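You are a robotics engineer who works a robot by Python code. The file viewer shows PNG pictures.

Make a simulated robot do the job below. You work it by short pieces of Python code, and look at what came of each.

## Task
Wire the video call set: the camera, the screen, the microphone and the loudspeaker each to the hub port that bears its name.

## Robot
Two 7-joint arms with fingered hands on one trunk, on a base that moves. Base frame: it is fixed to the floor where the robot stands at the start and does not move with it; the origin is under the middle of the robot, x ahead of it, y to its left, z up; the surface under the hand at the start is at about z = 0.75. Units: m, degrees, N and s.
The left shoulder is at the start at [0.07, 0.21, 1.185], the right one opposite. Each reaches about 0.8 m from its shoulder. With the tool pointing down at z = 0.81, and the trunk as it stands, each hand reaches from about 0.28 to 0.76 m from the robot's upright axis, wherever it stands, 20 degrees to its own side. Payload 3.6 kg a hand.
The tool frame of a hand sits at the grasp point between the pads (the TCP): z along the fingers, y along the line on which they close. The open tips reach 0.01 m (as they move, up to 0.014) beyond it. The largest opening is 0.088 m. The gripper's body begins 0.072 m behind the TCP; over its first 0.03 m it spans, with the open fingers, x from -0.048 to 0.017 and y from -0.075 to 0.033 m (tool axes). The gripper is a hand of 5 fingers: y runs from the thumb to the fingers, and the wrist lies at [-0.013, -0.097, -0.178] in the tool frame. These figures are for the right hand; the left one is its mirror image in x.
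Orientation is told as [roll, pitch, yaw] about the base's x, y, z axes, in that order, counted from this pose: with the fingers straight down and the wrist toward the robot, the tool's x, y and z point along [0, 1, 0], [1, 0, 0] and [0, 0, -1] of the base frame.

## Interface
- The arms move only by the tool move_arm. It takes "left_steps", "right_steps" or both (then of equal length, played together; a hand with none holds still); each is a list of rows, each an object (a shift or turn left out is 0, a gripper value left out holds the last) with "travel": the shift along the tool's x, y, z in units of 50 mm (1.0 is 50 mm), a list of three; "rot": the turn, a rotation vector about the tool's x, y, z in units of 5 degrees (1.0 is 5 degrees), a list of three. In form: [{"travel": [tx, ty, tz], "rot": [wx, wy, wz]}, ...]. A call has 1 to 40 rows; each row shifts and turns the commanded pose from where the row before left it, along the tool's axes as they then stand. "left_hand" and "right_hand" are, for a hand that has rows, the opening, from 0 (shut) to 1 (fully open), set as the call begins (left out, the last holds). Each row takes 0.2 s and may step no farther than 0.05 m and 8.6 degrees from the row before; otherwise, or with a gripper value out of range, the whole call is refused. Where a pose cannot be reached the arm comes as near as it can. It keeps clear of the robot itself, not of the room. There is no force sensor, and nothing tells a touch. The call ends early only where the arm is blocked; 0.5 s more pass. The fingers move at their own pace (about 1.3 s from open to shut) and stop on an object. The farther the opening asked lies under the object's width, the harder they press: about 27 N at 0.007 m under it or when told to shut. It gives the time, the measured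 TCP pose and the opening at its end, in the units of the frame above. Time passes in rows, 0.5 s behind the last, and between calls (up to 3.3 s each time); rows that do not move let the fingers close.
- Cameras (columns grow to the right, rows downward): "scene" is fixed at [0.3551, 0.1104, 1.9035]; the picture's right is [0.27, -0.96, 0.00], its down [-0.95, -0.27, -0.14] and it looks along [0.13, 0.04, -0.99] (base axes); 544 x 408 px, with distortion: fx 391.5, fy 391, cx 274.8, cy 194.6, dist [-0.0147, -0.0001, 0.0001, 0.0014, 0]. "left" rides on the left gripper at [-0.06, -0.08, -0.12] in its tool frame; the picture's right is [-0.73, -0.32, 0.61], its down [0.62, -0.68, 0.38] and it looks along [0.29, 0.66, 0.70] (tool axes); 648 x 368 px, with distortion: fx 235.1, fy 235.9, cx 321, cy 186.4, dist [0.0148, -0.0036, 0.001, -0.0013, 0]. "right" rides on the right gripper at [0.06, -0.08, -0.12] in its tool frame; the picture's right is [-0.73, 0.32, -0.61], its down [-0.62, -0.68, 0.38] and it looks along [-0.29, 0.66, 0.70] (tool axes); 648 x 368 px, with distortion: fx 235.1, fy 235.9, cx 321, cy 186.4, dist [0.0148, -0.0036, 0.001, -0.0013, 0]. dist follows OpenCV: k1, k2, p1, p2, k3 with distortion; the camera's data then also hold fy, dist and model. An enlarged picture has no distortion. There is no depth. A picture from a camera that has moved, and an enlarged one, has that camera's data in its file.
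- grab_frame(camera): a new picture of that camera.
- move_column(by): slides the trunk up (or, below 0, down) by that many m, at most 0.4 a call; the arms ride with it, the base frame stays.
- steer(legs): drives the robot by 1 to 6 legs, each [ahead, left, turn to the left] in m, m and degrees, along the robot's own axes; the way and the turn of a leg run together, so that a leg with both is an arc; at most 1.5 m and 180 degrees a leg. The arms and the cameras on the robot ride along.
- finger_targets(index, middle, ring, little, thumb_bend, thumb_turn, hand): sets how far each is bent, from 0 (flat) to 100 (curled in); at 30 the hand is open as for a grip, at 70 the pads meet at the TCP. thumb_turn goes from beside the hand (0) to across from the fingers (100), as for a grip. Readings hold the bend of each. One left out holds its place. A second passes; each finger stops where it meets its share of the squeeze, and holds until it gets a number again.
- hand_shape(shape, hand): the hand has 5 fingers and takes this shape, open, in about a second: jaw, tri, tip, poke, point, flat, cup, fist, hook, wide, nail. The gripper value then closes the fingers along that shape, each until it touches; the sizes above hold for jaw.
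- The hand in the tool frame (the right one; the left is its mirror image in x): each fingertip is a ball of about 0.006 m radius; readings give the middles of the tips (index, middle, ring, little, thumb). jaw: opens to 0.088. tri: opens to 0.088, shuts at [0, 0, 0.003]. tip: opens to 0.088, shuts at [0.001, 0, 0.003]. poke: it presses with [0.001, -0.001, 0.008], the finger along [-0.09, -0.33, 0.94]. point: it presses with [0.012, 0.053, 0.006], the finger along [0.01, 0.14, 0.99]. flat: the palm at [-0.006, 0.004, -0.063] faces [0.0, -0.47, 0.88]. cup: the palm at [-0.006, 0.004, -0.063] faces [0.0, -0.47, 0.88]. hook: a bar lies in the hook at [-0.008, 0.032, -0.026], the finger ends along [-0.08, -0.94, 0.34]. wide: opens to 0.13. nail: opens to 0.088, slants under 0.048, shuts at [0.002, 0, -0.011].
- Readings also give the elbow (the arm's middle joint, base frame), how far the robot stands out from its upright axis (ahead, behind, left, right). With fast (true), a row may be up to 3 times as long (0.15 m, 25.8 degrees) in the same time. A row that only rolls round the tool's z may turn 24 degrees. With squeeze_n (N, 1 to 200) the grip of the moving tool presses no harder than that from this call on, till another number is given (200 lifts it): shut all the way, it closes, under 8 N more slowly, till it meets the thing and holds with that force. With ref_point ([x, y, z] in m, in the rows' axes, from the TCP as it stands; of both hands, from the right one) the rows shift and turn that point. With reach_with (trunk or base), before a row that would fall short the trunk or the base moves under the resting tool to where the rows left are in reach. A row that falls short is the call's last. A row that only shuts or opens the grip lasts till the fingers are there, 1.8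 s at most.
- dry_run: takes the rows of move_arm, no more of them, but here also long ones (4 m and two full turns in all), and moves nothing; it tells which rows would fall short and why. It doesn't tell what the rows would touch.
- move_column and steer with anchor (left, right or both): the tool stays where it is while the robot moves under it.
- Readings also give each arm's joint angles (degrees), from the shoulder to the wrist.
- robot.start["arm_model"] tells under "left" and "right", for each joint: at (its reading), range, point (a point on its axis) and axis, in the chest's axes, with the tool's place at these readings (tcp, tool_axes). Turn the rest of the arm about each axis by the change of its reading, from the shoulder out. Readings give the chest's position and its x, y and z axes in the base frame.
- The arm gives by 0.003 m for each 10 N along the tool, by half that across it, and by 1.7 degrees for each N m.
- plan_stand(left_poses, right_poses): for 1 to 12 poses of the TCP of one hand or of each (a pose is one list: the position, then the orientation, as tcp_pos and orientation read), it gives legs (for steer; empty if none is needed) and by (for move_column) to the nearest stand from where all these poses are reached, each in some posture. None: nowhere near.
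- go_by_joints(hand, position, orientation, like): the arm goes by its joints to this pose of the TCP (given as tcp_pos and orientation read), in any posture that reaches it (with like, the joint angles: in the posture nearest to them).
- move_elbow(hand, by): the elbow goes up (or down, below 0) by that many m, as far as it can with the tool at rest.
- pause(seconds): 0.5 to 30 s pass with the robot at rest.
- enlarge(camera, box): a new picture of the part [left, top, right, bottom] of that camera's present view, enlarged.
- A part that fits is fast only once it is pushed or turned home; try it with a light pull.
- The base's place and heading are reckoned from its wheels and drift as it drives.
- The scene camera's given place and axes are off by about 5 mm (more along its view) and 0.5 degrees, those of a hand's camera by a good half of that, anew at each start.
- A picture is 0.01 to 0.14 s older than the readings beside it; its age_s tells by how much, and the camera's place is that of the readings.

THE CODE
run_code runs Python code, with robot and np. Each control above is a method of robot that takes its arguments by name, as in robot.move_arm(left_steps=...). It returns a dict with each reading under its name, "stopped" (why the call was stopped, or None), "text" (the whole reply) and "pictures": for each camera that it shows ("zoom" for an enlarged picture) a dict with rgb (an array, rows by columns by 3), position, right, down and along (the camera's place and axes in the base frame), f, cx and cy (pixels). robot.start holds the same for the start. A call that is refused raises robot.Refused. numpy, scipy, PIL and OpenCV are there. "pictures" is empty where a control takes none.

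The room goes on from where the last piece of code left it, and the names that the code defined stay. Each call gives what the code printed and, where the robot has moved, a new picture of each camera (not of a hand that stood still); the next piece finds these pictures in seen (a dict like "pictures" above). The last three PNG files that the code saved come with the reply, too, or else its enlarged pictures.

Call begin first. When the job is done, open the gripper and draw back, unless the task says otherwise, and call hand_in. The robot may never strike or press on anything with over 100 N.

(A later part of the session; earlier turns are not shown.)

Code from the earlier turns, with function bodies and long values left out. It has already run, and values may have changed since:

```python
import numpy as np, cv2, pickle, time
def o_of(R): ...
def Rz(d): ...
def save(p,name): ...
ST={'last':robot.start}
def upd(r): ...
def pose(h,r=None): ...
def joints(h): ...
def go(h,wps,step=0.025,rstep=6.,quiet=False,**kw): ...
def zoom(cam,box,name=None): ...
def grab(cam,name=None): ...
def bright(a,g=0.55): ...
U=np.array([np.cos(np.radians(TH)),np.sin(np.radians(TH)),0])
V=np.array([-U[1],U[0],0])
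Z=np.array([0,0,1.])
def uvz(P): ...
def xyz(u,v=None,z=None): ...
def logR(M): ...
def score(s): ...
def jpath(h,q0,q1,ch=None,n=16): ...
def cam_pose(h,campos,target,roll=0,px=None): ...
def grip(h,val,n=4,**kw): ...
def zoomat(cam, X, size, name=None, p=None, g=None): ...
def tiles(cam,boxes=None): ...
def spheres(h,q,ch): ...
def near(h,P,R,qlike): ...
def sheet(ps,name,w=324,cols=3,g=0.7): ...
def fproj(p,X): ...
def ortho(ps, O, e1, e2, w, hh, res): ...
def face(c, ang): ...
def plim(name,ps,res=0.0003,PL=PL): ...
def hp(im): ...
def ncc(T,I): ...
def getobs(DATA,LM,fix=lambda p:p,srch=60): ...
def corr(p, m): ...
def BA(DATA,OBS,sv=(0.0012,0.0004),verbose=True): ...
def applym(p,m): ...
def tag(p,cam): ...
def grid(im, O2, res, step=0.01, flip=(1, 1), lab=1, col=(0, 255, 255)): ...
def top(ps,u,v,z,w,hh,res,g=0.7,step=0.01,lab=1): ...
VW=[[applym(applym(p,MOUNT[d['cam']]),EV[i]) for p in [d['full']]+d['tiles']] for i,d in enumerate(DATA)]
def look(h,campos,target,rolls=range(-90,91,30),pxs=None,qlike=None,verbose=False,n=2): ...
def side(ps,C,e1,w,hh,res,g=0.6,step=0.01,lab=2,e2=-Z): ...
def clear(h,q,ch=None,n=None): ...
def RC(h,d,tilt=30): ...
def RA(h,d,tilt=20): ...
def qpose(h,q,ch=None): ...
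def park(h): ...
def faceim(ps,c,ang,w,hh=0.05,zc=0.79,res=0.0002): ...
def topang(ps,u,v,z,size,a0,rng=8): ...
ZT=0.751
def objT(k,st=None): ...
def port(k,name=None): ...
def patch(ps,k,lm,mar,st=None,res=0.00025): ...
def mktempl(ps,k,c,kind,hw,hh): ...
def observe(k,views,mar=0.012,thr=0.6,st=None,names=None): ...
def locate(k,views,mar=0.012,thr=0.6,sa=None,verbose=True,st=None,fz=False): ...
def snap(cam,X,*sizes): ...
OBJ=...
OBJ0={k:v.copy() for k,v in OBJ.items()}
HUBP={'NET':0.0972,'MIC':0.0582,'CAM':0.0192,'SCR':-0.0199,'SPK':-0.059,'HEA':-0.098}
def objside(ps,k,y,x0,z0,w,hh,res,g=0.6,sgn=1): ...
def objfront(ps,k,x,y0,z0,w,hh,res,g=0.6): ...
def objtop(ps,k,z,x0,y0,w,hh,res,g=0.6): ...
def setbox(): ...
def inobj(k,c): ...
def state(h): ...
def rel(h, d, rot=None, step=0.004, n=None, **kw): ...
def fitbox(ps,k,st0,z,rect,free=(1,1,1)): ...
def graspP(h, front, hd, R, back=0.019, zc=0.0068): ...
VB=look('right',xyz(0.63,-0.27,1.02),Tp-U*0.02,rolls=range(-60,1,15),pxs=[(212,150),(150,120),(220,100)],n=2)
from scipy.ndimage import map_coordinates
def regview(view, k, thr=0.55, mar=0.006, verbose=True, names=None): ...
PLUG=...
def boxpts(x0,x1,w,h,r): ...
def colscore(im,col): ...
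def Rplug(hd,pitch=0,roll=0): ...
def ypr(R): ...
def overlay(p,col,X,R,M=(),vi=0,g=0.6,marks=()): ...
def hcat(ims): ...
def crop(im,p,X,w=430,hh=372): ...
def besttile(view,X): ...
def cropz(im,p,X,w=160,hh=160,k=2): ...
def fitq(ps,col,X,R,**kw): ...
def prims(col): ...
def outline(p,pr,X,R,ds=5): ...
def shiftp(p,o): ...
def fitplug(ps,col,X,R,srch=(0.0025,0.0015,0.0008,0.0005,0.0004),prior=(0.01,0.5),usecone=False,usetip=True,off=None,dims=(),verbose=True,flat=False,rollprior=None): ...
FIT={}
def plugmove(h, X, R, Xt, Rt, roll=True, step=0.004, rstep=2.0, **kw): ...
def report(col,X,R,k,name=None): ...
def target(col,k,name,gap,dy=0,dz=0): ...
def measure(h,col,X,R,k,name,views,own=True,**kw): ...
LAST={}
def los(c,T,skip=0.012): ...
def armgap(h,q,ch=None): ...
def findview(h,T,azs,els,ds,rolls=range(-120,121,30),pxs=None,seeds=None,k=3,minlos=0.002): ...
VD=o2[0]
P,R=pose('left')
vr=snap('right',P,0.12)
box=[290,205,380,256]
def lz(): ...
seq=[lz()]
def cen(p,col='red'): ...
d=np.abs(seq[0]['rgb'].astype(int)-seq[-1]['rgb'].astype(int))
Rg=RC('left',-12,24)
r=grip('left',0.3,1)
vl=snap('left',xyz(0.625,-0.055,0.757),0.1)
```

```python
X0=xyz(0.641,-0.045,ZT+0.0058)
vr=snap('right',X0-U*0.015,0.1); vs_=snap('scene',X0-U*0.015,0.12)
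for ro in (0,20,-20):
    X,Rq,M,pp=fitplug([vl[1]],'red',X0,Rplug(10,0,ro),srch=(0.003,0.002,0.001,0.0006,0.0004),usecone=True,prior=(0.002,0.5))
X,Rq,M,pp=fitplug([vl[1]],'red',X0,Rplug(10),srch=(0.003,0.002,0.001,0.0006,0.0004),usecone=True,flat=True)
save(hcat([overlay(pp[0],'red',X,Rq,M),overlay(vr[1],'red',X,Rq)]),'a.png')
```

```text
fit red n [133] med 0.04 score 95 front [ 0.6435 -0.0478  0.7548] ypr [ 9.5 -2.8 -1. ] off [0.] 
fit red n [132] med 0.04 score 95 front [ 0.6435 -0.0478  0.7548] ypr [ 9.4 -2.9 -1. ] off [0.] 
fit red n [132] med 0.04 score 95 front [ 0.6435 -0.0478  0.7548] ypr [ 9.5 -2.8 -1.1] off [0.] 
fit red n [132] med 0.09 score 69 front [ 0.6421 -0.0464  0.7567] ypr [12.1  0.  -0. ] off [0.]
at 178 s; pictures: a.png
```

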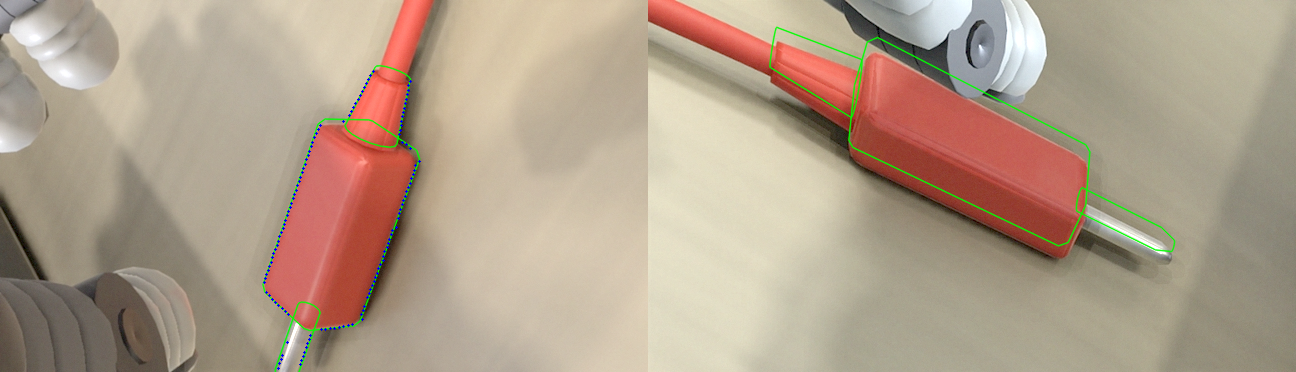

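```python
X,Rq,M,pp=fitplug([vl[1],vr[1]],'red',X,Rq,srch=(0.003,0.002,0.001,0.0006,0.0004),usecone=False,flat=True,off=[0.0001,0.003],dims=('w','h','BL','L'))
print(PLUG['red'])
def graspT(h,X,hd,R,back=0.0185,zc=0.0087):
    d=Rz(hd)@U; c=np.r_[X[:2],ZT+zc]-d*back
    return c-R@np.array([0,0,0.003])
hd=ypr(Rq)[0]; Rg=RC('left',hd,18); Pg=graspT('left',X,hd,Rg); print(uvz(Pg))
go('left',[(Pg+Z*0.02,Rg),(Pg+Z*0.005,Rg)],step=0.01)
go('left',[(Pg,Rg)],step=0.003)
a=bright(snap('left',Pg,0.08)[1])
r=grip('left',0.0,1,squeeze_n=15); print(r['left_fingertips'],r['left_gripper_width'])
b=bright(snap('left',Pg,0.08)[1])
r=rel('left',Z*0.025,step=0.005); print(r['left_fingertips'],r['left_gripper_width'])
seq=[lz()]
for i in range(3):
    r=upd(robot.pause(seconds=3)); seq.append(lz()); print(r['left_fingertips'][:2],r['left_fingertips'][4])
for p in seq: print(cen(p))
save(hcat([a,b]),'a.png')
d=np.abs(seq[0]['rgb'].astype(int)-seq[-1]['rgb'].astype(int)); save(hcat([bright(seq[-1]),np.clip(d*6,0,255).astype(np.uint8)]),'b.png')
```

```text
fit red n [112, 164] med 0.04 score 194 front [ 0.6423 -0.0465  0.7566] ypr [12.1  0.1  0. ] off [0. 2.] {'w': np.float64(11.46), 'h': np.float64(11.27), 'BL': np.float64(29.76), 'L': np.float64(11.78)}
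{'w': np.float64(0.011457093895879747), 'h': np.float64(0.011271613453779129), 'tw': 0.0035, 'th': 0.0035, 'L': np.float64(0.011776543706585152), 'BL': np.float64(0.029758072425840106)}
[ 0.6233 -0.0506  0.7626]
left at [0.6209 0.0719 0.768 ] [ 18.3   0.2 -66.7] err mm [ 0.4 -0.4 -0.4] deg [-0.3  0.2 -0. ] w 0.0252 q [38.9, 8.1, -76.9, 71.6, 32.5, -37.8, -16.7]
left at [0.622  0.0704 0.7625] [ 18.1  -0.2 -66.9] err mm [-0.7  1.1  0.1] deg [0.1 0.2 0.2] w 0.0252 q [38.6, 7.7, -77.0, 70.1, 32.9, -36.3, -17.3]
[[-0.0072, 0.01, 0.0028], [0.0067, 0.0088, 0.004], [0.0216, -0.0066, -0.0527], [0.0301, -0.0068, -0.0576], [-0.0005, -0.0086, 0.0023]] 0.0055
left asked mm [ 0.  0. 25.] got [ 0.2  0.1 24.1] rot [-0.   0.5  0.1] uvz [ 0.624  -0.0521  0.7865] w 0.006
[[-0.0072, 0.01, 0.0028], [0.0067, 0.0088, 0.004], [0.0218, -0.0038, -0.055], [0.031, -0.0048, -0.0593], [0.0, -0.0086, 0.0011]] 0.006
[[-0.0072, 0.01, 0.0028], [0.0067, 0.0088, 0.004]] [0.0011, -0.0103, 0.0023]
[[-0.008, 0.0103, 0.0035], [0.0067, 0.0088, 0.004]] [0.0002, -0.0101, 0.0025]
[[-0.008, 0.0103, 0.0035], [0.0078, 0.0095, 0.004]] [0.0002, -0.0101, 0.0025]
[376.7628 164.0837 365.3511]
[379.2116 169.4235 375.8981]
[381.6066 169.8837 375.9203]
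[381.5795 168.4232 366.5571]
at 194 s; pictures: scene, left, a.png, b.png
```

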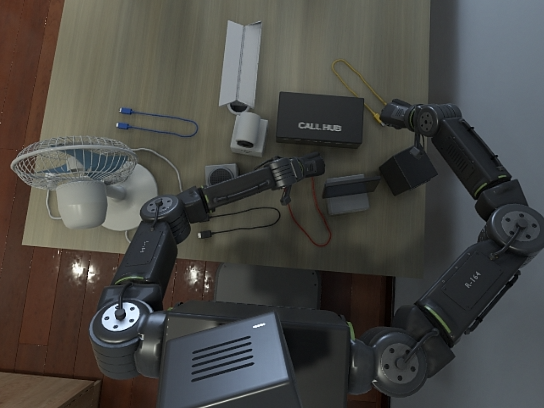

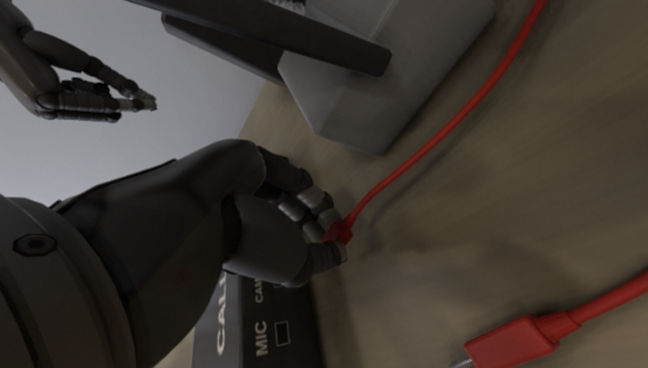

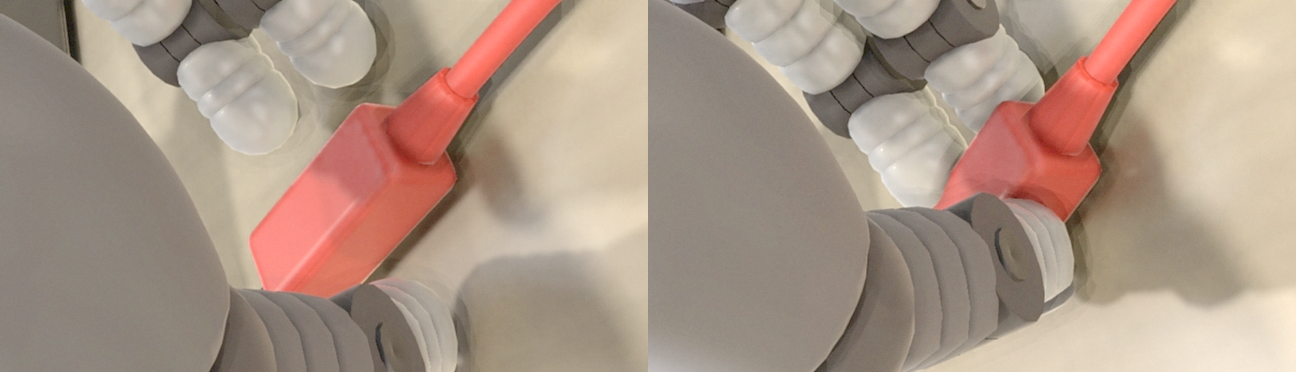

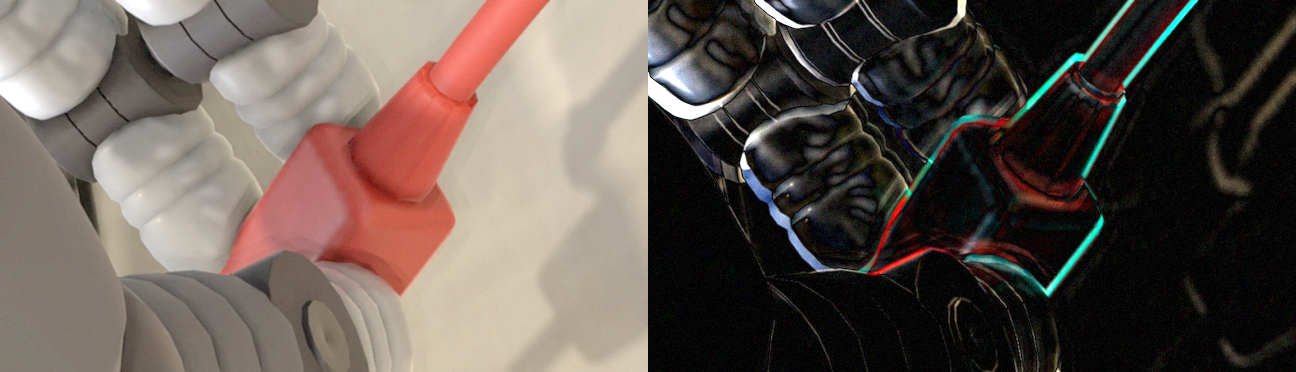

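```python
lib17 = r'''
PSZ={'SPK':(0.0043,0.0043),'MIC':(0.0128,0.0088),'CAM':(0.0128,0.0053),'SCR':(0.0148,0.0053),'HEA':(0.0043,0.0043),'NET':(0.0128,0.0088)}
def portline(nm,o,n=64):
    w,h=PSZ[nm]
    if nm in('SPK','HEA'):
        a=np.linspace(0,2*np.pi,n,endpoint=False); return np.c_[(w/2+o)*np.cos(a),(w/2+o)*np.sin(a)]
    t=np.linspace(-0.45,0.45,n//4); one=t*0+1
    return np.r_[np.c_[t*w,one*(h/2+o)],np.c_[t*w,-one*(h/2+o)],np.c_[one*(w/2+o),t*h],np.c_[-one*(w/2+o),t*h]]
def findport(p,k,name=None,sr=0.002,verbose=True):
    # offset (left, up) on the face at which this picture shows the port
    nm=name or k.upper(); O,R=objT(k); C=port(k,name); dark=k in('hub','spk')
    lg=np.log(cv2.GaussianBlur(cv2.cvtColor(np.asarray(p['rgb']).astype(np.uint8),cv2.COLOR_RGB2GRAY).astype(np.float32),(0,0),0.6)+8)
    def score(dy,dz):
        def I(o):
            L=portline(nm,o); W=C+(L[:,0]+dy[...,None])[...,None]*R[:,1]+(L[:,1]+dz[...,None])[...,None]*Z; uv=fproj(p,W)
            return map_coordinates(lg,[uv[...,1],uv[...,0]],order=1,mode='nearest')
        if dark: a=I(0.00045); return np.clip(np.minimum(a-I(-0.0005),a-I(0.0014)),-0.05,0.5).mean(-1)
        return np.clip(I(0.00025)-I(-0.00025),-0.05,0.9).mean(-1)
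    c=np.zeros(2)
    for r_,s_ in ((sr,0.0002),(0.0003,0.00004)):
        g=np.arange(-r_,r_+1e-9,s_); DY,DZ=np.meshgrid(g+c[0],g+c[1]); S=score(DY,DZ)
        w=np.maximum(S-(S.max()-0.08*abs(S.max())),0)+1e-12*(S==S.max()); i=np.argmax(S)
        c=np.array([DY.flat[i],DZ.flat[i]]) if r_==sr else np.array([(w*DY).sum(),(w*DZ).sum()])/w.sum()
    if verbose: print('port',k,nm,p['cam'],'off mm',(c*1000).round(2),'score %.2f'%S.max())
    return c,S.max()
def portshift(p,k,name=None,sr=0.002,thr=0.06):
    c,s=findport(p,k,name,sr)
    if s<thr: print('   (not used)'); return p
    O,R=objT(k); C=port(k,name); return shiftp(p,fproj(p,C+R[:,1]*c[0]+Z*c[1])-fproj(p,C))
LOG=[]
def snap(cam,X,*sizes):
    g=grab(cam); v=[g]+[zoomat(cam,X,s,p=g) for s in sizes]; return v
def visit(o,v):
    if np.linalg.norm(pose(o)[0]-v[0])>0.004 or np.linalg.norm(logR(pose(o)[1]@v[1].T))>0.03:
        c=jpath(o,joints(o),v[2])
        if c[0]<0.01: raise RuntimeError('path %s'%(c,))
        upd(robot.go_by_joints(hand=o,position=[float(x) for x in v[0]],orientation=[float(x) for x in o_of(v[1])],like=[float(x) for x in v[2]]))
def regsnap(o,X,k,name,size=0.08,useport=True):
    g=grab(o); z=zoomat(o,X,size,p=g)
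    zz=zoomat(o,inobj(k,[0.012,HUBP[name]*0.6,0.8]) if k=='hub' else port(k)+Z*0.008,0.22 if k=='hub' else 0.1,p=g)
    LOG.append((k,OBJ[k].copy(),[g,zz,z]))
    z=regview([g,zz,z],k)[2]
    return portshift(z,k,name) if useport else z
def measure(h,col,X,R,k,name,views,own=True,useport=None,**kw):
    o='right' if h=='left' else 'left'; vs=[]
    for i,v in enumerate(views):
        visit(o,v); vs.append(regsnap(o,X+R[:,0]*0.003,k,name,useport=True if useport is None else useport[i]))
    off=[0.0001]*len(vs)
    if own:
        vs.append(dict(regsnap(h,X-R[:,0]*0.015,k,name,0.09,False),usetip=False)); off.append(own if own is not True else 0.001)
    X,R,M,pp=fitplug(vs,col,X,R,srch=kw.pop('srch',(0.003,0.002,0.001,0.0006,0.0004)),off=off,**kw)
    report(col,X,R,k,name); LAST.update(vs=vs,pp=pp,M=M)
    save(hcat([crop(overlay(p,col,X,R,M,i,marks=[port(k,name)]),p,X) for i,p in enumerate(pp)]),'a.png')
    return X,R
'''
open('lib17.py','w').write(lib17); exec(lib17)
PLUG['red'].update(w=0.0114,h=0.0114,BL=0.030,L=0.0135)
for n in ['MIC','CAM','SCR','SPK']: findport(dict(besttile(VW[0],port('hub',n)),cam='l'),'hub',n)
for k,i in [('cam',6),('scr',4),('mic',12),('spk',4)]:
    bk=OBJ[k].copy(); OBJ[k]=OBJ0[k]; findport(dict(besttile(VW[i],port(k)),cam='x'),k); OBJ[k]=bk
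P,R=pose('left'); Xg=X+(P-Pg); 
vr=snap('right',Xg,0.1); vl=snap('left',Xg-U*0.015,0.09)
X,Rq,M,pp=fitplug([vr[1],dict(vl[1],usetip=False)],'red',Xg,Rq,srch=(0.003,0.002,0.001,0.0006,0.0004),off=[0.001,0.001])
save(hcat([overlay(p,'red',X,Rq,M,i) for i,p in enumerate(pp)]),'a.png'); print(uvz(P))
```

```text
port hub MIC l off mm [-0.03  0.16] score 0.46
port hub CAM l off mm [-0.07  0.11] score 0.40
port hub SCR l off mm [0.12 0.05] score 0.31
port hub SPK l off mm [0.05 0.07] score 0.47
port cam CAM x off mm [-0.21  0.61] score 0.72
port scr SCR x off mm [ 0.07 -0.04] score 0.71
port mic MIC x off mm [ 0.63 -0.15] score 0.40
port spk SPK x off mm [-0.07 -0.82] score 0.48
fit red n [71, 42] med 0.06 score 72 front [ 0.6435 -0.0441  0.7782] ypr [16.6 -2.3  0.2] off [1.2 1.2] 
[ 0.624  -0.052   0.7865]
at 194 s; pictures: a.png
```

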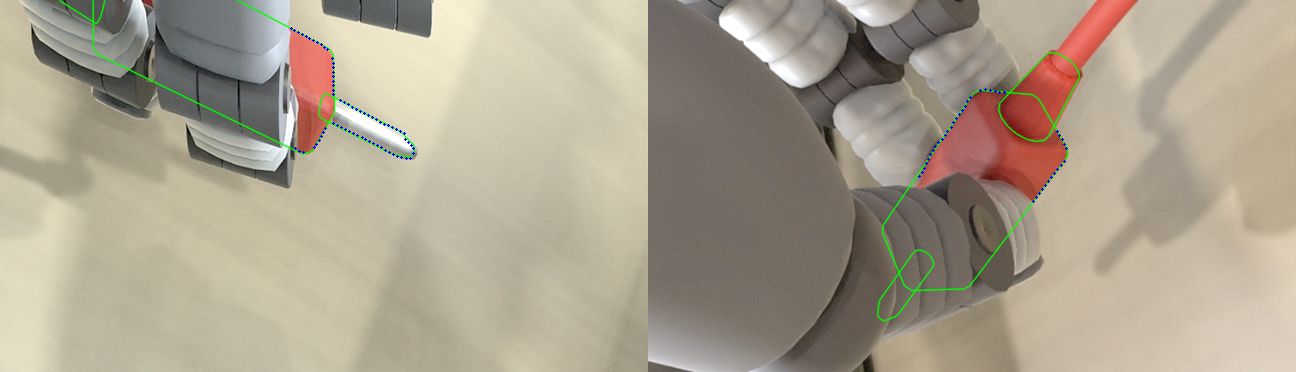

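```python
Xt,Rt=target('red','hub','SPK',0.008)
X,Rq=plugmove('left',X,Rq,X+xyz(0.025,-0.01,0.008),Rplug(8),roll=False,step=0.006)
X,Rq=plugmove('left',X,Rq,Xt,Rt,roll=False,step=0.006); state('left')
X,Rq=measure('left','red',X,Rq,'hub','SPK',[VB,VD])
```

```text
left asked [23.7 -7.   7.2] got [24.2 -7.6  8.1] rot [ 0.3 -2.3 -8.6] got [ 0.5 -2.7 -8.5] w 0.0048
left asked [  7.3 -69.3  -2.6] got [  6.8 -69.   -3.5] rot [ 0.   0.4 -8.2] got [-0.1  0.7 -8.2] w 0.0048
left uvz [ 0.655  -0.1287  0.7911] ori [ 19.6  -0.1 -83.5] w 0.0048 q [ 51.  -8. -85.  46.  69. -32. -53.] clear (0.021, 'screen') arm (0.045, 'screen') chest z 1.26
reg right before 1.6 SPK:0.14 HEA:0.07 t1:0.02 t2:0.02 t3:0.02 t4:0.03
port hub SPK right off mm [ 0.94 -0.66] score 0.30
reg right before 1.7 SPK:0.15 HEA:0.05 t3:0.07 t4:0.05
port hub SPK right off mm [ 0.65 -0.09] score 0.50
reg: nothing seen
fit red n [53, 31, 42] med 0.12 score 54 front [ 0.6749 -0.1262  0.7792] ypr [ 4.5 -7.9 18.3] off [0.  0.  1.4] 
TIP (in,left,up) mm [-9.95  1.84 -7.15] FRONT [-23.27   0.77  -5.29] ypr [ 4.6 -7.9 18.3]
at 203 s; pictures: scene, right, left, a.png
```

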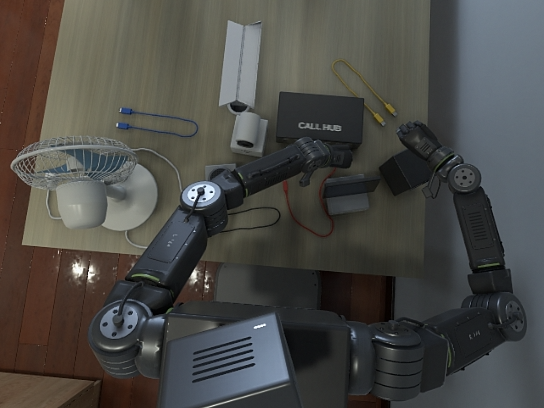

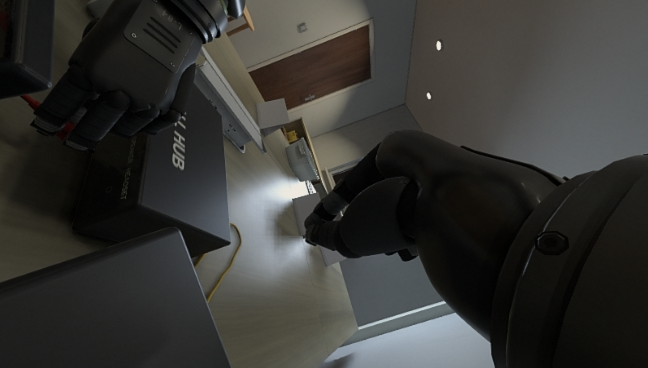

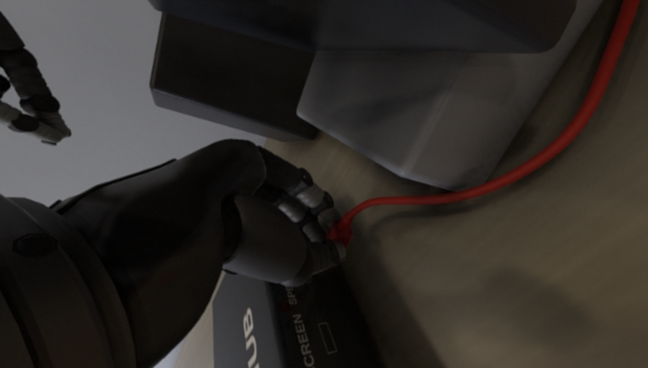

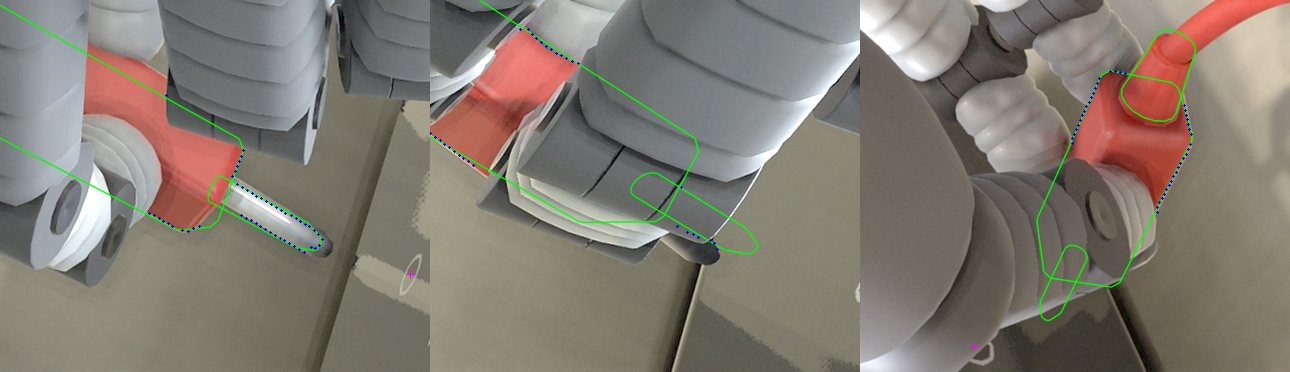

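```python
A=[];B=[]
for i in range(3):
    A.append(bright(lz())); B.append(bright(snap('right',X-U*0.008,0.09)[1])); r=upd(robot.pause(seconds=3)); print(r['left_fingertips'][:2],r['left_fingertips'][4],r['left_bend'],r['left_gripper_width'])
save(np.vstack([hcat([a[:,150:580] for a in A]),hcat([b[:,110:540] for b in B])]),'a.png')
```

```text
[[-0.0077, 0.0094, 0.0027], [0.008, -0.0013, -0.0009]] [0.0009, -0.0071, 0.003] [67.0, 73.0, 100.0, 100.0, 70.0, 100.0] 0.0016
[[-0.0047, 0.0098, 0.0039], [0.0073, -0.0019, -0.0002]] [-0.0003, -0.0077, 0.0031] [66.0, 73.0, 100.0, 100.0, 70.0, 100.0] 0.0006
[[-0.0074, 0.009, 0.0032], [0.0071, -0.0018, 0.0001]] [0.0, -0.0083, 0.003] [67.0, 73.0, 100.0, 100.0, 70.0, 100.0] 0.0
at 215 s; pictures: scene, left, a.png
```

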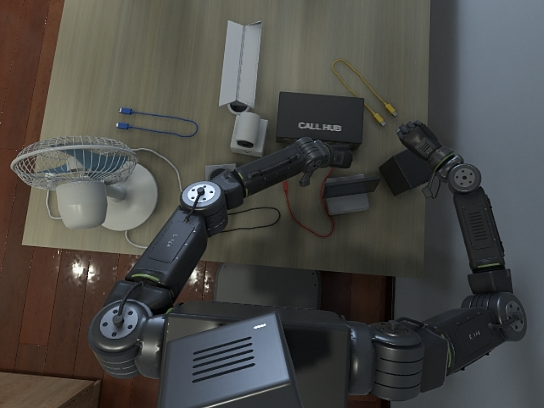

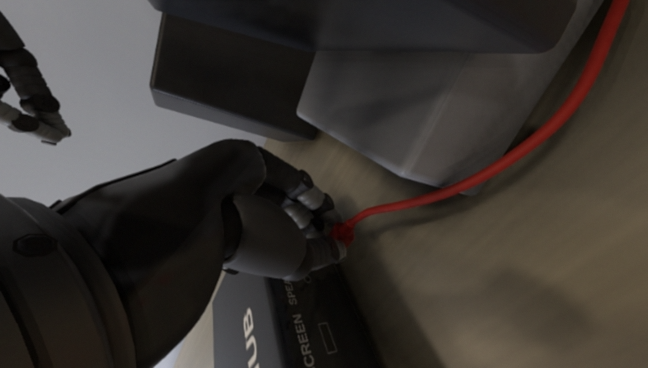

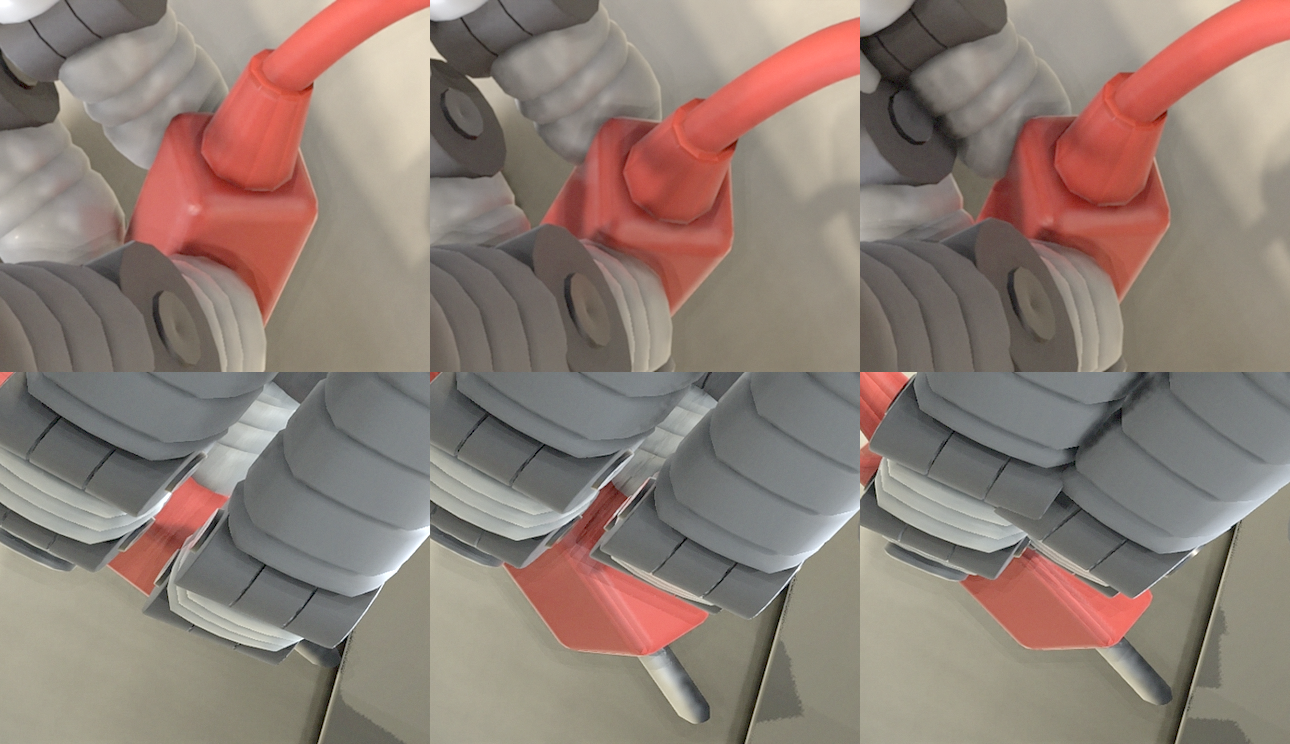

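```python
Rg=RC('left',-5,18)
go('left',[(xyz(0.64,-0.11,0.795),Rg),(xyz(0.615,-0.045,0.78),Rg),(xyz(0.615,-0.045,0.768),Rg)],step=0.008)
grip('left',0.3,1,squeeze_n=200)
r=rel('left',Z*0.04,step=0.01)
vl=snap('left',xyz(0.62,-0.045,0.757),0.1); save(hcat([bright(vl[1]),top(vl,0.62,-0.045,0.7625,0.07,0.07,0.0002)]),'a.png')
```

```text
left at [0.6115 0.0757 0.7706] [ 18.3  -0.3 -83.8] err mm [ 0.5 -0.4 -2.6] deg [ 0.3  0.3 -0. ] w 0.0 q [47.6, 11.2, -88.0, 70.1, 61.7, -30.8, -43.1]
left asked mm [ 0.  0. 40.] got [ 0.9  0.5 39.1] rot [0. 0. 0.] uvz [ 0.6156 -0.0443  0.8095] w 0.0277
at 222 s; pictures: scene, left, a.png
```

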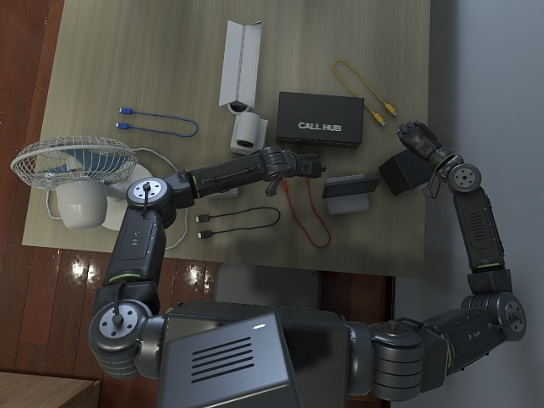

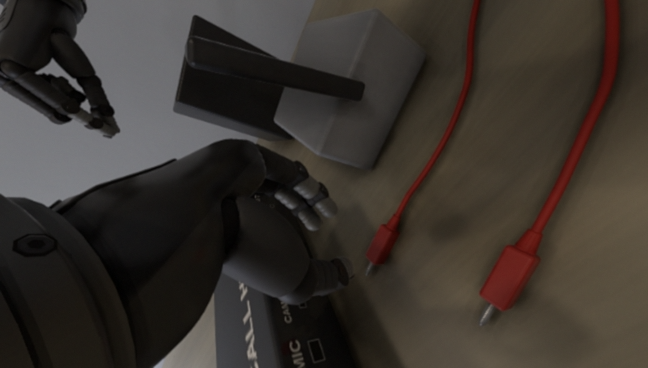

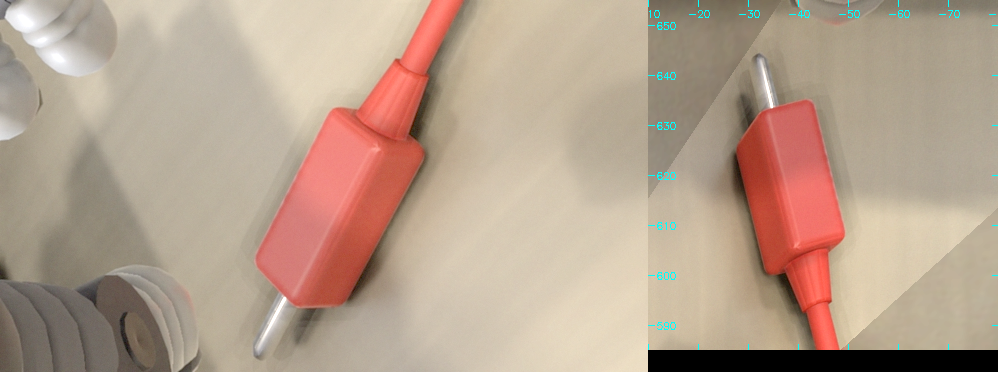

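```python
def findflat(h,col,X0,hd,size=0.1,name='a.png',hds=(0,)):
    v=snap(h,X0-(Rz(hd)@U)*0.015,size); o=[]
    for dh in hds:
        a=fitplug([v[1]],col,np.r_[X0[:2],ZT+PLUG[col]['h']/2],Rplug(hd+dh),srch=(0.004,0.003,0.002,0.001,0.0006,0.0004),flat=True,verbose=False,usecone=True); o.append((FIT.get('score',0),a))
    sc,(X,R,M,pp)=max(o,key=lambda t:t[0]); print('flat',col,'score %.0f of %d'%(sc,len(M)),uvz(X),ypr(R).round(1))
    if name: save(overlay(pp[0],col,X,R,M),name)
    return X,R
def watch(n=4,dt=3):
    seq=[lz()]
    for i in range(n):
        r=upd(robot.pause(seconds=dt)); seq.append(lz()); print(r['left_fingertips'][0],r['left_fingertips'][1],r['left_fingertips'][4],r['left_gripper_width'])
    print([cen(p).round(1).tolist() for p in seq])
    d=np.abs(seq[0]['rgb'].astype(int)-seq[-1]['rgb'].astype(int)); save(hcat([bright(seq[-1]),np.clip(d*6,0,255).astype(np.uint8)]),'b.png')
visit('right',VB)
upd(robot.hand_shape(shape='tip',hand='left')); grip('left',0.3,1)
X,Rq=findflat('left','red',xyz(0.634,-0.037,0),12,name=None)
hd=ypr(Rq)[0]; Rg=RC('left',hd,32); Pg=graspT('left',X,hd,Rg,back=0.018,zc=0.0058); print(uvz(Pg))
go('left',[(Pg+Z*0.02,Rg),(Pg+Z*0.004,Rg)],step=0.01)
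go('left',[(Pg,Rg)],step=0.002)
r=grip('left',0.085,1); print(r['left_fingertips'],r['left_gripper_width'])
r=rel('left',Z*0.028,step=0.005); print(r['left_fingertips'],r['left_gripper_width'])
watch()
```

```text
fit: too few edges 0
flat red score 54 of 0 [ 0.634  -0.037   0.7567] [12. -0.  0.]
[ 0.6148 -0.0411  0.7593]
left at [0.6116 0.0788 0.7625] [ 31.7   0.4 -66.9] err mm [-0.5  0.3  0.8] deg [-0.2 -0.4  0.1] w 0.0259 q [32.7, 10.3, -77.3, 77.8, 5.8, -37.4, -5.5]
left at [0.6102 0.078  0.7607] [ 32.3  -0.2 -67. ] err mm [ 0.9  1.1 -1.4] deg [0.1 0.4 0.2] w 0.0259 q [32.0, 10.3, -77.0, 77.4, 4.5, -36.5, -5.1]
[[-0.0012, 0.0095, 0.0028], [0.0066, -0.003, -0.0453], [0.0216, -0.0063, -0.0513], [0.0298, -0.0069, -0.056], [0.0013, -0.0108, 0.0031]] 0.0074
left asked mm [ 0.  0. 28.] got [ 0.6  1.1 27.4] rot [ 0.1  0.2 -0. ] uvz [ 0.6142 -0.0407  0.788 ] w 0.0071
[[-0.0011, 0.0103, 0.0043], [0.0066, -0.003, -0.0437], [0.0216, -0.0063, -0.0513], [0.0309, -0.0053, -0.0549], [0.0013, -0.0108, 0.0031]] 0.0071
[-0.0011, 0.0103, 0.0043] [0.008, -0.0025, -0.0423] [-0.0006, -0.0109, 0.0026] 0.0075
[-0.0011, 0.0103, 0.0043] [0.0073, -0.0028, -0.0426] [0.0, -0.0112, 0.0024] 0.0084
[-0.0008, 0.0088, 0.0026] [0.0071, -0.0026, -0.0439] [0.0006, -0.0119, 0.0023] 0.0085
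[-0.0008, 0.0088, 0.0026] [0.0071, -0.0026, -0.0439] [0.0006, -0.0119, 0.0023] 0.0085
[[342.8, 176.0, 430.9], [344.6, 176.8, 448.4], [345.9, 181.4, 462.0], [352.1, 179.0, 450.9], [352.4, 178.8, 449.5]]
at 244 s; pictures: scene, right, left, b.png
```

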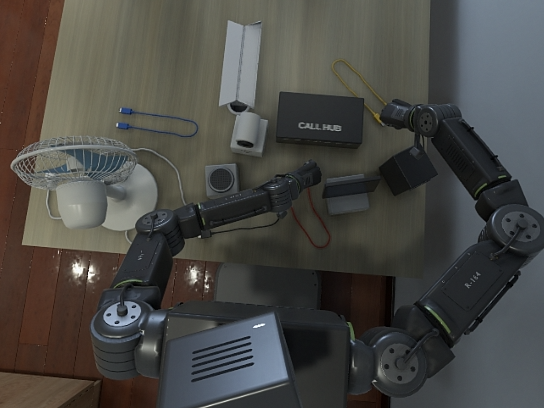

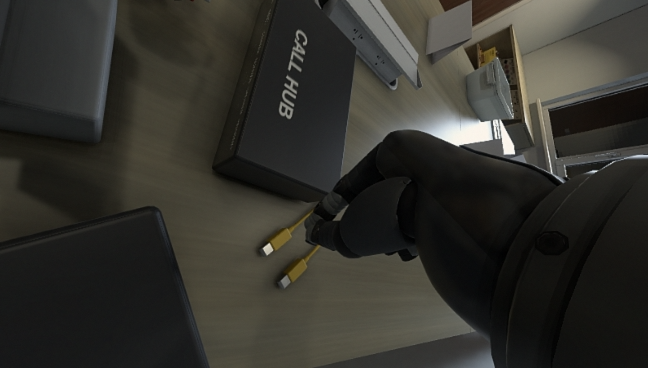

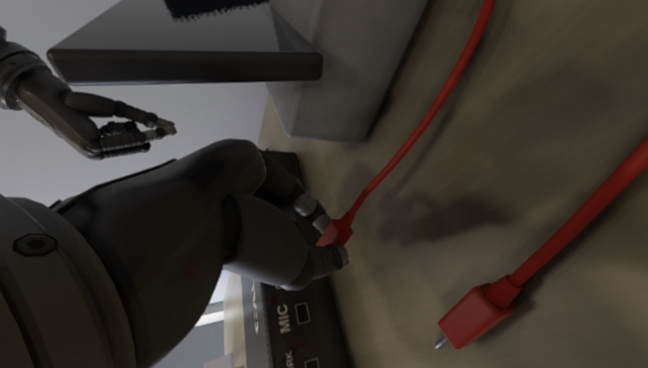

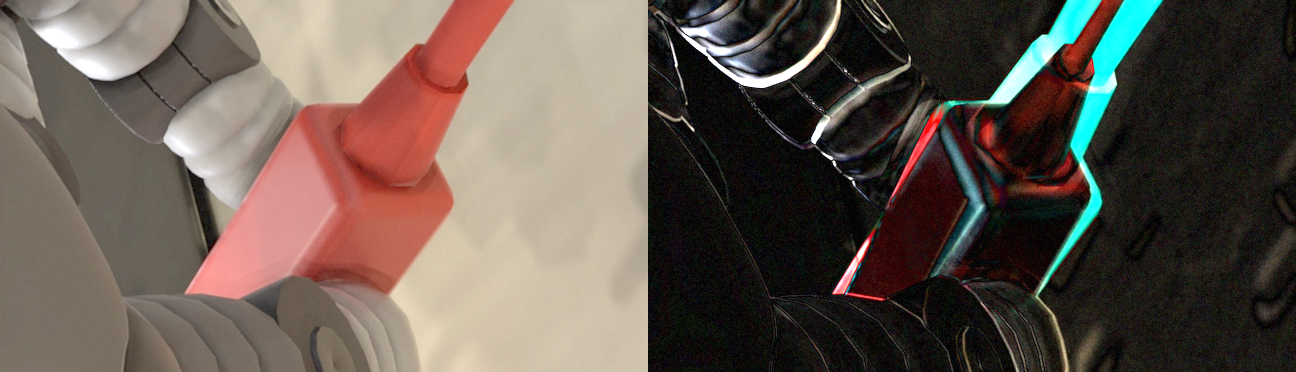

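```python
def feat(p,col='red'):
    m=colscore(p['rgb'],col); xs=np.arange(m.shape[1]); ys=np.arange(m.shape[0])
    return np.array([(m[10]*xs).sum()/m[10].sum(),(m[250,150:260]).sum(),(m[:,330][:180]).sum()]).round(1)
out=[]
for i in range(16):
    r=upd(robot.pause(seconds=0.5)); out.append((r['time_s'],feat(lz()),r['left_bend'],r['left_gripper_width']))
for o in out: print(o)
save(np.zeros((8,8,3)),'a.png')
```

```text
(244.9, array([470.9,  51.4,  77. ]), [67.0, 96.0, 98.0, 99.0, 66.0, 100.0], 0.0085)
(245.4, array([469.9,  51.9,  76.9]), [67.0, 96.0, 98.0, 99.0, 66.0, 100.0], 0.0085)
(245.9, array([451. ,  56.1,  88.5]), [66.0, 97.0, 98.0, 99.0, 66.0, 100.0], 0.0086)
(246.5, array([449. ,  56.4,  89.9]), [65.0, 97.0, 98.0, 99.0, 66.0, 100.0], 0.009)
(247.0, array([453.4,  54.6,  86.7]), [65.0, 97.0, 98.0, 99.0, 66.0, 100.0], 0.0089)
(247.5, array([455. ,  54.4,  86.6]), [65.0, 97.0, 98.0, 99.0, 66.0, 100.0], 0.0088)
(248.0, array([450.8,  54.2,  86.6]), [65.0, 97.0, 98.0, 99.0, 66.0, 100.0], 0.0088)
(248.5, array([455. ,  54.3,  86.5]), [65.0, 97.0, 98.0, 99.0, 66.0, 100.0], 0.0088)
(249.1, array([454.3,  54.5,  86.6]), [65.0, 97.0, 98.0, 99.0, 66.0, 100.0], 0.0088)
(249.6, array([457.7,  50.1,  76.3]), [65.0, 97.0, 98.0, 99.0, 66.0, 100.0], 0.0062)
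(250.1, array([458.4,  52.3,  74.5]), [65.0, 96.0, 98.0, 99.0, 66.0, 100.0], 0.0069)
(250.6, array([487.2,  51. ,  73.4]), [66.0, 95.0, 97.0, 98.0, 67.0, 100.0], 0.0072)
(251.1, array([484.9,  55.2,  77.1]), [65.0, 95.0, 97.0, 98.0, 67.0, 100.0], 0.007)
(251.6, array([477.6,  52.1,  77.5]), [65.0, 96.0, 98.0, 99.0, 67.0, 100.0], 0.006)
(252.2, array([472.9,  52.8,  80.2]), [66.0, 95.0, 97.0, 98.0, 66.0, 100.0], 0.0087)
(252.7, array([463.8,  53.2,  80.2]), [65.0, 96.0, 98.0, 99.0, 67.0, 100.0], 0.0059)
at 253 s; pictures: scene, a.png
```

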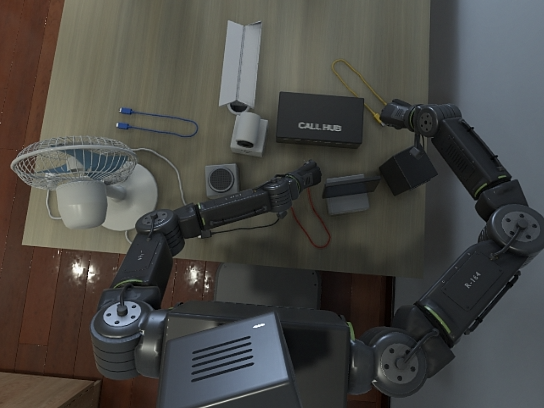

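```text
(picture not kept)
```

```python
r=upd(robot.finger_targets(index=68,thumb_bend=68,hand='left')); print(r['left_bend'],r['left_gripper_width'],r['left_fingertips'])
def series(n=14,dt=0.5,h='left'):
    out=[]
    for i in range(n):
        r=upd(robot.pause(seconds=dt)); out.append((r['time_s'],feat(lz()).tolist(),r[h+'_bend'],r[h+'_gripper_width']))
    for o in out: print(o)
series()
save(bright(lz())[::2,::2],'a.png')
```

```text
[66.0, 96.0, 98.0, 99.0, 69.0, 100.0] 0.0052 [[-0.0091, 0.0092, 0.0034], [0.0082, -0.0033, -0.0437], [0.0207, -0.0061, -0.0515], [0.0297, -0.0067, -0.0551], [0.0019, -0.0083, 0.0017]]
(254.3, [99.7, 54.6, 60.0], [66.0, 96.0, 98.0, 99.0, 68.0, 100.0], 0.0052)
(254.8, [116.1, 54.2, 59.2], [66.0, 96.0, 98.0, 99.0, 68.0, 100.0], 0.0052)
(255.3, [88.2, 55.2, 59.5], [66.0, 96.0, 98.0, 99.0, 68.0, 100.0], 0.0052)
(255.9, [63.8, 53.9, 59.4], [66.0, 96.0, 98.0, 99.0, 68.0, 100.0], 0.0052)
(256.4, [55.6, 54.3, 59.4], [66.0, 96.0, 98.0, 99.0, 68.0, 100.0], 0.0052)
(256.9, [88.5, 54.5, 59.8], [66.0, 96.0, 98.0, 99.0, 68.0, 100.0], 0.0052)
(257.4, [60.9, 54.1, 59.2], [66.0, 96.0, 98.0, 99.0, 68.0, 100.0], 0.0052)
(257.9, [100.8, 55.0, 60.0], [66.0, 96.0, 98.0, 99.0, 68.0, 100.0], 0.0052)
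(258.4, [143.0, 54.3, 59.1], [66.0, 96.0, 98.0, 99.0, 68.0, 100.0], 0.0052)
(258.9, [107.4, 54.2, 59.9], [66.0, 96.0, 98.0, 99.0, 68.0, 100.0], 0.0052)
(259.4, [74.7, 54.1, 59.6], [66.0, 96.0, 98.0, 99.0, 68.0, 100.0], 0.0052)
(259.9, [38.4, 54.0, 59.3], [66.0, 96.0, 98.0, 99.0, 68.0, 100.0], 0.0052)
(260.4, [66.4, 54.1, 59.7], [66.0, 96.0, 98.0, 99.0, 68.0, 100.0], 0.0052)
(261.0, [74.8, 55.0, 59.7], [66.0, 96.0, 98.0, 99.0, 68.0, 100.0], 0.0052)
at 261 s; pictures: scene, a.png
```

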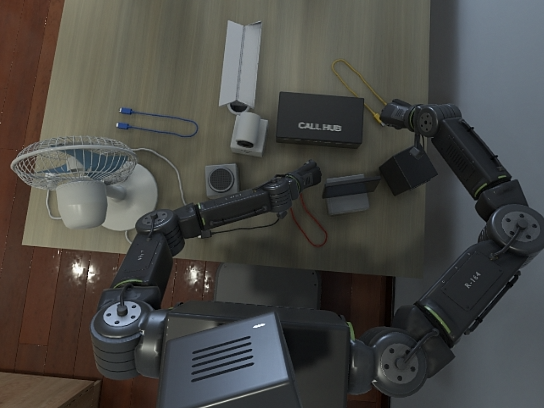

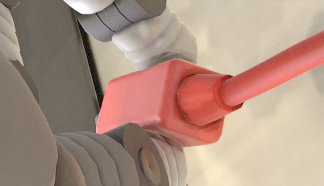

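```python
def findflat(h,col,X0,hd,size=0.1,name='a.png',hds=(0,),jit=0.0):
    X0=np.r_[X0[:2],ZT+PLUG[col]['h']/2]; v=snap(h,X0-(Rz(hd)@U)*0.015,size); o=[]; LAST['flat']=v
    for dh in hds:
      for j in ([np.zeros(3)]+[s*jit*a for s in(1,-1) for a in(U,V)] if jit else [np.zeros(3)]):
        FIT['score']=0; c=X0-(Rz(hd)@U)*0.015+(Rz(hd+dh)@U)*0.015+j
        a=fitplug([v[1]],col,c,Rplug(hd+dh),srch=(0.004,0.003,0.002,0.001,0.0006,0.0004),flat=True,verbose=False,usecone=True); o.append((FIT['score'],a))
    sc,(X,R,M,pp)=max(o,key=lambda t:t[0]); print('flat',col,'score %.0f of %d'%(sc,len(M)),uvz(X),ypr(R).round(1))
    if name: save(overlay(pp[0],col,X,R,M),name)
    return X,R
P,R=pose('left'); go('left',[(np.r_[P[:2],0.7615],R)],step=0.005)
grip('left',0.3,1); rel('left',Z*0.045,step=0.01)
upd(robot.hand_shape(shape='tri',hand='left')); grip('left',0.3,1)
r=upd(robot.finger_targets(index=56,middle=56,thumb_bend=56,ring=100,little=100,hand='left')); print(r['left_bend'],r['left_fingertips'])
r=upd(robot.finger_targets(index=64,middle=64,thumb_bend=64,hand='left')); print(r['left_bend'],r['left_fingertips'])
r=upd(robot.finger_targets(index=68,middle=68,thumb_bend=68,hand='left')); print(r['left_bend'],r['left_fingertips'])
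r=upd(robot.finger_targets(index=56,middle=56,thumb_bend=56,hand='left')); print(r['left_bend'],r['left_fingertips'])
X,Rq=findflat('left','red',xyz(0.633,-0.037,0),10,hds=(-15,0,15),jit=0.004)
```

```text
left at [0.6099 0.0775 0.7636] [ 32.1  -0.5 -66.9] err mm [ 0.5  1.8 -2.1] deg [ 0.3  0.  -0.1] w 0.0064 q [31.8, 10.4, -76.6, 78.1, 4.6, -36.8, -5.4]
left asked mm [ 0.  0. 45.] got [-0.7  0.7 45.4] rot [0. 0. 0.] uvz [ 0.6141 -0.0408  0.8075] w 0.0273
[56.0, 56.0, 100.0, 100.0, 55.0, 100.0] [[-0.0044, 0.0216, 0.0036], [0.008, 0.0213, 0.003], [0.0204, -0.0082, -0.0528], [0.0306, -0.0079, -0.0563], [-0.0002, -0.0217, 0.0019]]
[64.0, 64.0, 100.0, 100.0, 65.0, 100.0] [[-0.0044, 0.0109, 0.0032], [0.0081, 0.0119, 0.003], [0.0204, -0.0082, -0.0528], [0.0306, -0.0079, -0.0563], [-0.0013, -0.0143, 0.0025]]
[67.0, 68.0, 100.0, 100.0, 69.0, 100.0] [[-0.0055, 0.0077, 0.0039], [0.0089, 0.0087, 0.0034], [0.0204, -0.0082, -0.0528], [0.0306, -0.0079, -0.0563], [-0.0007, -0.0091, 0.0032]]
[56.0, 56.0, 100.0, 100.0, 55.0, 100.0] [[-0.0055, 0.0208, 0.0036], [0.01, 0.0209, 0.0029], [0.0204, -0.0082, -0.0528], [0.0306, -0.0079, -0.0563], [-0.0001, -0.0215, 0.0024]]
flat red score 97 of 132 [ 0.6301 -0.0342  0.7567] [18.3  0.   0. ]
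at 272 s; pictures: scene, left, a.png
```

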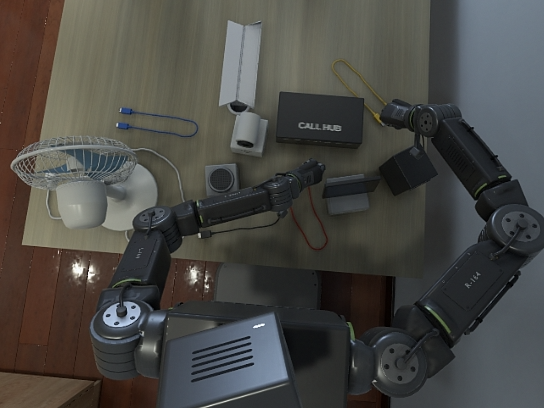

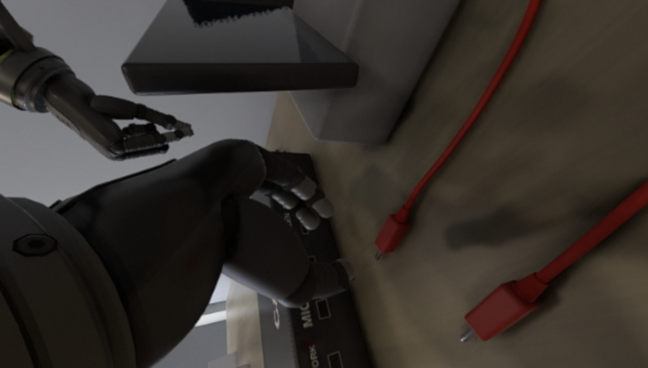

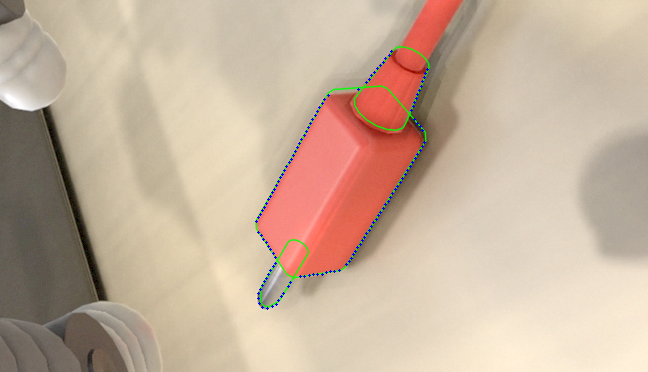

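```python
def fing(h,w,pre=0.0,**kw):
    # finger numbers for an opening w (m) less pre on each side
    y=w/2+0.006-pre; a=64+(0.0116-y)/0.00115; t=66.5+(0.0116-y)/0.00115
    r=upd(robot.finger_targets(index=float(a),middle=float(a),thumb_bend=float(t),hand=h,**kw)); 
    print('fing',round(a,1),r[h+'_bend'],'w',r[h+'_gripper_width'],[r[h+'_fingertips'][i] for i in (0,1,4)]); return r
def graspT(h,X,hd,R,back=0.0185,zt=0.7607):
    d=Rz(hd)@U; c=np.r_[X[:2],0]-d*back-R@np.array([0,0,0.0033]); return np.r_[c[:2],zt]
hd=ypr(Rq)[0]; Rg=RC('left',hd,13); Pg=graspT('left',X,hd,Rg); print(uvz(Pg))
go('left',[(Pg+Z*0.02,Rg),(Pg+Z*0.004,Rg)],step=0.01)
go('left',[(Pg,Rg)],step=0.002)
fing('left',0.0114,-0.001); fing('left',0.0114,0.0035)
a=bright(lz())
r=rel('left',Z*0.028,step=0.005); print(r['left_fingertips'],r['left_gripper_width'])
series(8,1.0)
save(hcat([a,bright(lz())]),'a.png')
```

```text
[ 0.6118 -0.0403  0.7607]
left at [0.6086 0.0792 0.7644] [ 13.    0.2 -60.3] err mm [-0.6  0.1  0.3] deg [-0.2 -0.1 -0.2] w 0.0286 q [37.3, 9.8, -75.6, 74.0, 31.6, -40.3, -9.2]
left at [0.6094 0.0799 0.7621] [ 13.    0.1 -60.3] err mm [-1.4 -0.6 -1.4] deg [-0.1 -0.  -0.2] w 0.0283 q [37.2, 9.6, -75.6, 73.5, 31.6, -39.7, -9.3]
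fing 63.0 [63.0, 63.0, 100.0, 100.0, 63.0, 100.0] w 0.0115 [[-0.0052, 0.0139, 0.004], [0.0095, 0.0132, 0.0023], [-0.001, -0.0122, 0.0018]]
fing 67.0 [65.0, 67.0, 100.0, 100.0, 68.0, 100.0] w 0.0058 [[-0.005, 0.0101, 0.0038], [0.0082, 0.0095, 0.0028], [-0.0007, -0.0105, 0.0023]]
left asked mm [ 0.  0. 28.] got [-1.1  0.7 25.6] rot [ 0.3 -0.1  0. ] uvz [ 0.6116 -0.0402  0.7885] w 0.0061
[[-0.0063, 0.0061, 0.0038], [0.0077, 0.0093, 0.0021], [0.0204, -0.0082, -0.0528], [0.0306, -0.0079, -0.0563], [0.0032, -0.0131, 0.0008]] 0.0061
(279.7, [621.3, 57.7, 43.9], [66.0, 66.0, 100.0, 100.0, 64.0, 100.0], 0.0059)
(280.7, [621.1, 57.8, 44.2], [66.0, 66.0, 100.0, 100.0, 64.0, 100.0], 0.0059)
(281.7, [621.3, 57.5, 43.7], [66.0, 66.0, 100.0, 100.0, 64.0, 100.0], 0.0059)
(282.7, [621.2, 57.7, 43.7], [66.0, 66.0, 100.0, 100.0, 64.0, 100.0], 0.0059)
(283.7, [621.3, 57.6, 43.5], [66.0, 66.0, 100.0, 100.0, 64.0, 100.0], 0.0059)
(284.7, [619.0, 57.8, 43.7], [66.0, 66.0, 100.0, 100.0, 64.0, 100.0], 0.0059)
(285.7, [621.2, 57.8, 43.3], [66.0, 66.0, 100.0, 100.0, 64.0, 100.0], 0.0059)
(286.7, [621.3, 57.7, 43.8], [66.0, 66.0, 100.0, 100.0, 64.0, 100.0], 0.0059)
at 287 s; pictures: scene, left, a.png
```

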